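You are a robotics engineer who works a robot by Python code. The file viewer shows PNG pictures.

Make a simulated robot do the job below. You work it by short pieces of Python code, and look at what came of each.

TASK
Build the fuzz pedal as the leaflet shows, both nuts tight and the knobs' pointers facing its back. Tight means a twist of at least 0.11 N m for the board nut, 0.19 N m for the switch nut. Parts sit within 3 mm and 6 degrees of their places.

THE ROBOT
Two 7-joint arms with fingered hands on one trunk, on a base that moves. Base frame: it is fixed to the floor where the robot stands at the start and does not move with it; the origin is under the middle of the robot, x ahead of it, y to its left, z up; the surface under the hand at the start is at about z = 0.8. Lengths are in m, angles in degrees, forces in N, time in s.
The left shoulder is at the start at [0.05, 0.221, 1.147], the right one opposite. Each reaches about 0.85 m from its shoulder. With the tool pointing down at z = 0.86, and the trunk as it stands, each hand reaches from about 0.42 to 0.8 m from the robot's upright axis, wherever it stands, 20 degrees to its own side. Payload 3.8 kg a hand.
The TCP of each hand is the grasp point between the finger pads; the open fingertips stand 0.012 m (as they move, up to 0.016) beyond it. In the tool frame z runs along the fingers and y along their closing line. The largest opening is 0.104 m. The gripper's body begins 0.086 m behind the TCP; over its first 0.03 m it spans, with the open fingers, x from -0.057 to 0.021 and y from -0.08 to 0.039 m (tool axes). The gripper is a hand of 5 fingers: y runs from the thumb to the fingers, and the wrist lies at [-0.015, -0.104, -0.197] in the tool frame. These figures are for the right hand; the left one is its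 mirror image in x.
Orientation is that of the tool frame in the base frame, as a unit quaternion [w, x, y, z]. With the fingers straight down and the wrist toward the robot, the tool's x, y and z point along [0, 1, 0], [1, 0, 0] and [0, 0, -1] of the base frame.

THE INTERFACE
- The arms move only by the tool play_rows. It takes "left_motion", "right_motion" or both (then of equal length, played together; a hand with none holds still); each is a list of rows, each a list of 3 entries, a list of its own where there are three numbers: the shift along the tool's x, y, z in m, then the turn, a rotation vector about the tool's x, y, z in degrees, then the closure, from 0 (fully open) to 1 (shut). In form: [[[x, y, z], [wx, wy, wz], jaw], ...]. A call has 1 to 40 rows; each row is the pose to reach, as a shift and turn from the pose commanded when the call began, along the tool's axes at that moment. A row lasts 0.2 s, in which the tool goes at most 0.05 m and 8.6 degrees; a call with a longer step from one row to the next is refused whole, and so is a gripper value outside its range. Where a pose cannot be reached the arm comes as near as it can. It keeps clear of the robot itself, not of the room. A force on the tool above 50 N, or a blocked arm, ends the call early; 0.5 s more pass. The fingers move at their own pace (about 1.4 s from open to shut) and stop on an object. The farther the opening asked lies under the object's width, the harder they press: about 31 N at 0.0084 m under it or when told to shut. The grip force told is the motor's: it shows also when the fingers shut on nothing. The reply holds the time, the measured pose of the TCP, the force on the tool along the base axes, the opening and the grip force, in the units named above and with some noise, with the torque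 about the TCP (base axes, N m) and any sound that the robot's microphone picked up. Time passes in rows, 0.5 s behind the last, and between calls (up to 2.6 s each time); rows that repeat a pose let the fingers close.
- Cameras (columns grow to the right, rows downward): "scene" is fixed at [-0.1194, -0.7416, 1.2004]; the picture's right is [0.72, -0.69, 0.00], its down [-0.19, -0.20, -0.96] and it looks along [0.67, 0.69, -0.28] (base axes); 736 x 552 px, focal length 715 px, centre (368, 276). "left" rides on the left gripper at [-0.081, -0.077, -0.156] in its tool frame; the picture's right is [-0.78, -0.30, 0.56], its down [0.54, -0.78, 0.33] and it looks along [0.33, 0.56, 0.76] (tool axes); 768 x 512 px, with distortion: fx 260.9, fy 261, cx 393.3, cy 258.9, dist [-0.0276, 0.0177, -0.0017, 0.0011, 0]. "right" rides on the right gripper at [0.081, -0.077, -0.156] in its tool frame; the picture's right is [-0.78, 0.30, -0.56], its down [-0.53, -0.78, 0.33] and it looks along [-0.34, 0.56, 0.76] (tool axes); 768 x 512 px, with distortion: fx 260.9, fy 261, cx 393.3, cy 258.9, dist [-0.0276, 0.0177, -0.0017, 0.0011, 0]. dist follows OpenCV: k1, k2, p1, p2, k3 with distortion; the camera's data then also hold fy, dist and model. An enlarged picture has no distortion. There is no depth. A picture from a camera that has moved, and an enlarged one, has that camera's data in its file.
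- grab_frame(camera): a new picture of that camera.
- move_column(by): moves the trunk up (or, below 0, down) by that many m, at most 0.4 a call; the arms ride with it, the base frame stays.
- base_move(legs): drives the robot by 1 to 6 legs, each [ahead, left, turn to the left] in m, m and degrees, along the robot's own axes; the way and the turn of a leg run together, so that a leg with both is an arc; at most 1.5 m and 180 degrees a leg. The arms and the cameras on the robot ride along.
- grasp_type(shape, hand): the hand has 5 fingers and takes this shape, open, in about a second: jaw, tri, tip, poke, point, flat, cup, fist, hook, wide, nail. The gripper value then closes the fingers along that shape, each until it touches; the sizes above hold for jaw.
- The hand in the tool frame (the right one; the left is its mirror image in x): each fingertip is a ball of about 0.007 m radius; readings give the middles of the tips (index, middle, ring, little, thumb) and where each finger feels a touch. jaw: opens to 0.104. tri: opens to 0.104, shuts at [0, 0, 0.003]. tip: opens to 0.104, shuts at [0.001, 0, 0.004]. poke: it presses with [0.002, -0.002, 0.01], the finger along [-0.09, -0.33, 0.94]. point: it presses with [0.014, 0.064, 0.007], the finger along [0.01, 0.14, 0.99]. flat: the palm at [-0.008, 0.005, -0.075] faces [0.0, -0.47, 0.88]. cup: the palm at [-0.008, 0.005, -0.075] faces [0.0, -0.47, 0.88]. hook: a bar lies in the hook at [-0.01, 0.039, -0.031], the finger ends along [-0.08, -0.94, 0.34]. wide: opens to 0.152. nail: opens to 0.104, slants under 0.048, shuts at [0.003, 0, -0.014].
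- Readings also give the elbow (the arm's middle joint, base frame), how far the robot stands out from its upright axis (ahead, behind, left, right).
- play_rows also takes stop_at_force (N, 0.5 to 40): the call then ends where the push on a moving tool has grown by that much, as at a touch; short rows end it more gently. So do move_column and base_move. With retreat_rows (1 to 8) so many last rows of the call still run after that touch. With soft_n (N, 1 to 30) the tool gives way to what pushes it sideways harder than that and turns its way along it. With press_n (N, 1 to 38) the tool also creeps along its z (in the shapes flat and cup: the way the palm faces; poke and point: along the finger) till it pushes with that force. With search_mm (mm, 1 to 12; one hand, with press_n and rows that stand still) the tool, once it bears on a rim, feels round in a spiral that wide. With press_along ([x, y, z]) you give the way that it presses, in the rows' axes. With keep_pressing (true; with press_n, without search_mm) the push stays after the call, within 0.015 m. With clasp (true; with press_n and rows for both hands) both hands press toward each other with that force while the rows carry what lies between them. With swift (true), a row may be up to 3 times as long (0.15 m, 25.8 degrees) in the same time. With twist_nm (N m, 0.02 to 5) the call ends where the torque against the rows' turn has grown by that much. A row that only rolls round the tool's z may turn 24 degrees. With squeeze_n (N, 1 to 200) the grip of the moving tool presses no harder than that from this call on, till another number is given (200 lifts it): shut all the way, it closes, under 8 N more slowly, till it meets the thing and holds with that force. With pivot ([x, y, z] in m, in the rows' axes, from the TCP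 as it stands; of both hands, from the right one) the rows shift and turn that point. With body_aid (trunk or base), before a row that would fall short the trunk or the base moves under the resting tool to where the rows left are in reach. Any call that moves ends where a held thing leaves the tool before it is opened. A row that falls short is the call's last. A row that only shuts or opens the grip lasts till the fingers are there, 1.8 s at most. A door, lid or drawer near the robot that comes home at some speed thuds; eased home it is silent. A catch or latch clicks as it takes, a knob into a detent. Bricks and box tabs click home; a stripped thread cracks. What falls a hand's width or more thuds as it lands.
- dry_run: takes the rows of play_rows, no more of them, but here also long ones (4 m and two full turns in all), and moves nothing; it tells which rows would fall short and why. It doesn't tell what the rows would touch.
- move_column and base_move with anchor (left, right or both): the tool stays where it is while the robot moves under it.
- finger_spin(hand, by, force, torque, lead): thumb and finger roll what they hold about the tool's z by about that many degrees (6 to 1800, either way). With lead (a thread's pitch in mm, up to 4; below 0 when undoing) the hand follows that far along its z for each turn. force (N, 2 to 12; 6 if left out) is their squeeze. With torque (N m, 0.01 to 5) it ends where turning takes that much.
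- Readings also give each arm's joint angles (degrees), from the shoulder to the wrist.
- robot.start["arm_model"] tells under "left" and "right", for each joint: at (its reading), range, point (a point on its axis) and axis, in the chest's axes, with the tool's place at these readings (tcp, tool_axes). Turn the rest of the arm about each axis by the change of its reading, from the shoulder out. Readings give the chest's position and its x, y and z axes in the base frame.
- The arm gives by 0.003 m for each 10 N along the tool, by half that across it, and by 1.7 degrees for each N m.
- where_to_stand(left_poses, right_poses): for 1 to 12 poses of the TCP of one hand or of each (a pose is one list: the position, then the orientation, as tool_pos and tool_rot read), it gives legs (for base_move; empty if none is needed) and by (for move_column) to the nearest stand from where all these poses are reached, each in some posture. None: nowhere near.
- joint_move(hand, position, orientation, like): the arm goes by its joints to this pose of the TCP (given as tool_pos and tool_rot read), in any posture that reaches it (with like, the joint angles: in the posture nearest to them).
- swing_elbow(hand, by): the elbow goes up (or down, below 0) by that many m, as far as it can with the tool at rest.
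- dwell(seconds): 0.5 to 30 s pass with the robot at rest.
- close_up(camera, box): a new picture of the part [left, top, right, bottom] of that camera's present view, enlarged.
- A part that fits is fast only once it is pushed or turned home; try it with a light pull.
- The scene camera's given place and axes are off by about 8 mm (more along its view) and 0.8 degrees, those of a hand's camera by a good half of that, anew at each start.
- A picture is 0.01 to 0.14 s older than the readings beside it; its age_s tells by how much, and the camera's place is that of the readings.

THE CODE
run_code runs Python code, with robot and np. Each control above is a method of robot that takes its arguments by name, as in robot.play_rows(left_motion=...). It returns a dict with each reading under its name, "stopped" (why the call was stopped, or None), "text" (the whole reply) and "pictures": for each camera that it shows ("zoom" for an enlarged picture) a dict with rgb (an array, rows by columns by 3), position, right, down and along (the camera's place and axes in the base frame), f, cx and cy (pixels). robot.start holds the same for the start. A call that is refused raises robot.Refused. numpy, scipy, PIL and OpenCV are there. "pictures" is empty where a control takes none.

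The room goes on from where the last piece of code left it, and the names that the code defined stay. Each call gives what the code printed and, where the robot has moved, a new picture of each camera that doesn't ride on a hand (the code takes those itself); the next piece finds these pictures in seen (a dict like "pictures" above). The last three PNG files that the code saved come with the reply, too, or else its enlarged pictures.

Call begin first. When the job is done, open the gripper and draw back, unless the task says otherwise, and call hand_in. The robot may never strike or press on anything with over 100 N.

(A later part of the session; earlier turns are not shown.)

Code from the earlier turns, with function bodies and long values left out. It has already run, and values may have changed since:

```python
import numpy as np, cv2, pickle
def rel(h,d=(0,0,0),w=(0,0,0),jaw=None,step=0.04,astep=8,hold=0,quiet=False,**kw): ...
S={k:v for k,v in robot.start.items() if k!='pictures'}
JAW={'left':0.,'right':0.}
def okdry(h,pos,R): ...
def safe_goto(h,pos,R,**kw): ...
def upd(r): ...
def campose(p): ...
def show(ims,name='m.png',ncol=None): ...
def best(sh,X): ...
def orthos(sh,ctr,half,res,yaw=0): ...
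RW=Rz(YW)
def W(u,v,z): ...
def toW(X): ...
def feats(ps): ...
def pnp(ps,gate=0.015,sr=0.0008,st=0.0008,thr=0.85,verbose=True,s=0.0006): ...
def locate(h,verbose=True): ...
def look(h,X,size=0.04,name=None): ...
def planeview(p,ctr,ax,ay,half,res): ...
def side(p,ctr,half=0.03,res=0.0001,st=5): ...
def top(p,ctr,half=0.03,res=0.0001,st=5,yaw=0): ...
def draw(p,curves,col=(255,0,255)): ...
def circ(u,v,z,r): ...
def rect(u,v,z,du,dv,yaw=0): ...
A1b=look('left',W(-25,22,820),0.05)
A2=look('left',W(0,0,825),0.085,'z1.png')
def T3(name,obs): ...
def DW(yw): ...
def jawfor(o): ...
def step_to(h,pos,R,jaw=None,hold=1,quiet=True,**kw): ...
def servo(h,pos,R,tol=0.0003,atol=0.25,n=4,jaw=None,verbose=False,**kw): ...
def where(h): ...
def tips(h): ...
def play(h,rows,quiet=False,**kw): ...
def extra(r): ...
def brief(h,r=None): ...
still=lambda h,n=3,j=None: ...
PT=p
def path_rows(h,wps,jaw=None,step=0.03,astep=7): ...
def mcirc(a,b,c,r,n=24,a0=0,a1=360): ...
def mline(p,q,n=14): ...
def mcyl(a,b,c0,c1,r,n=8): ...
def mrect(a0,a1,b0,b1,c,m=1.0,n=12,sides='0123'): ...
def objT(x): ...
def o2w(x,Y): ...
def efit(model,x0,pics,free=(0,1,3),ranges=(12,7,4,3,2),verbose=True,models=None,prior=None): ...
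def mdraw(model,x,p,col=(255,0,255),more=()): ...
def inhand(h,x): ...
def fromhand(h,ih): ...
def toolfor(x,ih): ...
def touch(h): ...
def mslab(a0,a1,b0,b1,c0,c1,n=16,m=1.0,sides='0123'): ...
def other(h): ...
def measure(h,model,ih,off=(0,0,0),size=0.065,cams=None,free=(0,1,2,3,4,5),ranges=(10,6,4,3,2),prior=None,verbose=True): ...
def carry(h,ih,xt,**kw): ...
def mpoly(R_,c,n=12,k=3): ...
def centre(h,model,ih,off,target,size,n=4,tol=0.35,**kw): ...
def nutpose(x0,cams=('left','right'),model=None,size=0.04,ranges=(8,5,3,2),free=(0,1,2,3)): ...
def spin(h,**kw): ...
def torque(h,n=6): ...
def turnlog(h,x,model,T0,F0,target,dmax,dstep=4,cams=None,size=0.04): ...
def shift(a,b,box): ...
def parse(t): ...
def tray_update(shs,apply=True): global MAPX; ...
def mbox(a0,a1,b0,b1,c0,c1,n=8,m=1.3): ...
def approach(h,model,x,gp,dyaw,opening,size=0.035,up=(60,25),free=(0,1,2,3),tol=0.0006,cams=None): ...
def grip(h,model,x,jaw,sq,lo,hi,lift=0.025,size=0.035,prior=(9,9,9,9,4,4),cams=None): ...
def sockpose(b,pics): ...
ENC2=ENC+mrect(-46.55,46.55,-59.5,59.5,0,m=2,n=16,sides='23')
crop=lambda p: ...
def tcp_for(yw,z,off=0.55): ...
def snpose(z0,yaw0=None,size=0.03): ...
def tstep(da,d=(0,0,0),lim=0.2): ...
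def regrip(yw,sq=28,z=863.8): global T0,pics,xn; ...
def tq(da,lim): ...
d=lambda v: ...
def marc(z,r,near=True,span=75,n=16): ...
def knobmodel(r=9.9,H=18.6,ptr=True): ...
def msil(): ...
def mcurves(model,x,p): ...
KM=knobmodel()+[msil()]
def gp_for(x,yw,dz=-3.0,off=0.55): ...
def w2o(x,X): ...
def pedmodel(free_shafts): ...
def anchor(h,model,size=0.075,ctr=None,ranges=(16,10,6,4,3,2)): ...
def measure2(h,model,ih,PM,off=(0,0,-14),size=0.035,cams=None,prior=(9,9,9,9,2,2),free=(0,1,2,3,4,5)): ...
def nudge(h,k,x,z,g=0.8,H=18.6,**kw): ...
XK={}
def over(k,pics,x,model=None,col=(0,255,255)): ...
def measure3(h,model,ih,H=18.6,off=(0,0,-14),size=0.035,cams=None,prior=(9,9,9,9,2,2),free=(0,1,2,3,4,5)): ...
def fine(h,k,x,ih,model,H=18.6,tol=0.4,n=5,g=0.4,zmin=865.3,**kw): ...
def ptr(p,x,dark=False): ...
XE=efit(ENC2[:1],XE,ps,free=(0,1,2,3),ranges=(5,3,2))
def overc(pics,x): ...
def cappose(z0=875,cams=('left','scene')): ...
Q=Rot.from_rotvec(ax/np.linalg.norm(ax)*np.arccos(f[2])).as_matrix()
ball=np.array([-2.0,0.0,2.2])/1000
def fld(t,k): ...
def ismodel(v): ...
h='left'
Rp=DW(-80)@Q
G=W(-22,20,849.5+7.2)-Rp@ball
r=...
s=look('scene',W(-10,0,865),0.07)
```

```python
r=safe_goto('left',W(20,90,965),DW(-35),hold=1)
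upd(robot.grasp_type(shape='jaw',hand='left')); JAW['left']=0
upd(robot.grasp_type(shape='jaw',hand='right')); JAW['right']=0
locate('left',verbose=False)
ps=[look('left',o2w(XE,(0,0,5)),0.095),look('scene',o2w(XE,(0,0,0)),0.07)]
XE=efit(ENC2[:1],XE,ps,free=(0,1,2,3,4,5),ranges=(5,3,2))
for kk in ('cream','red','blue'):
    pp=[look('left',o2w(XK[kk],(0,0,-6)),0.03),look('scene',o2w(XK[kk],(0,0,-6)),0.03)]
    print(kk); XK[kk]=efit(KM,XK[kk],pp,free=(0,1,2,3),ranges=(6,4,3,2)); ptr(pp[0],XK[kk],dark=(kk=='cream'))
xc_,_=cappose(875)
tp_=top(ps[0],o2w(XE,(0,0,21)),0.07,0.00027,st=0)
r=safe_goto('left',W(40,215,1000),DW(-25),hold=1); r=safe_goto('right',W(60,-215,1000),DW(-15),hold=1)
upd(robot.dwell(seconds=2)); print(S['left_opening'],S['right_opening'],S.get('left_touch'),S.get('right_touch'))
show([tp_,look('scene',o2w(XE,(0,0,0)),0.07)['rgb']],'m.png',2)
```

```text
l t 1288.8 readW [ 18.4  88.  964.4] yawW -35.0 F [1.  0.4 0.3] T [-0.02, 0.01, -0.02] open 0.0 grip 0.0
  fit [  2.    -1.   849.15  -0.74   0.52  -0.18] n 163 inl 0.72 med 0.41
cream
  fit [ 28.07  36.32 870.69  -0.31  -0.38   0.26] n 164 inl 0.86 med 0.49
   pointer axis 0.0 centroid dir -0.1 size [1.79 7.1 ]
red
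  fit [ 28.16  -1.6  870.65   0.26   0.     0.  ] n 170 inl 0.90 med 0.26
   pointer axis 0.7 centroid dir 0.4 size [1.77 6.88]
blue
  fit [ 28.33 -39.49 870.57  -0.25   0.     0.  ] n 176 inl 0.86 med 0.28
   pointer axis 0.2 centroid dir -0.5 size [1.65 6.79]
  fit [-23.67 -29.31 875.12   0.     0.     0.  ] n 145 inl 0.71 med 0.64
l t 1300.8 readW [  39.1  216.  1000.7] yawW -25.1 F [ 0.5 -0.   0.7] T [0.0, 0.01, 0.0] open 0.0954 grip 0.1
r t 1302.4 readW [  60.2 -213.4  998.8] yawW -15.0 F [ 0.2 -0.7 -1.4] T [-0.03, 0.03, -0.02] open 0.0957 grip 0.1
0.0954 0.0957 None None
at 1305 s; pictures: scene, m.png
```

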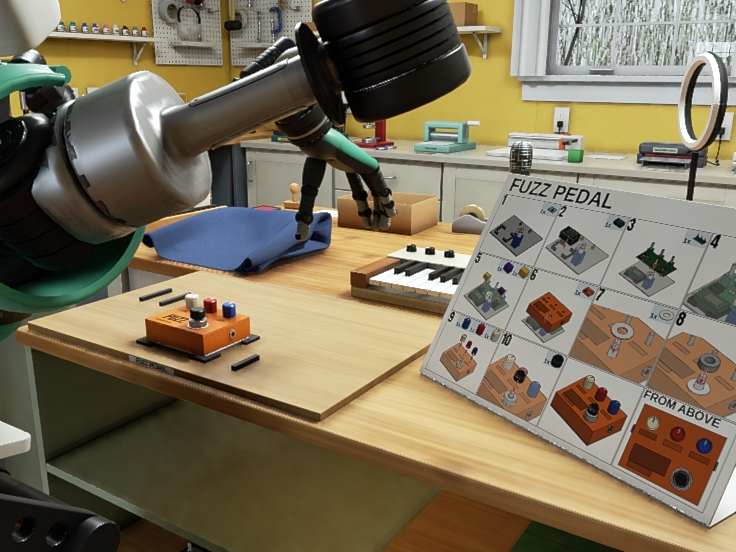

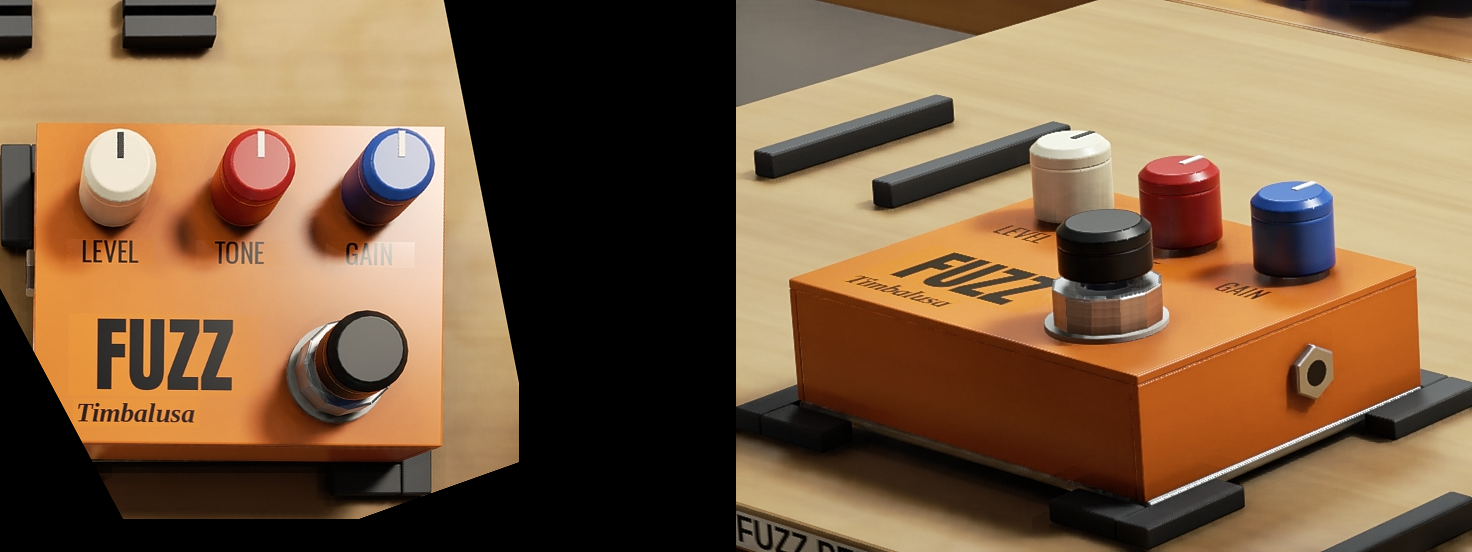

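Request:
hand_in()

```text
Handed in.
```

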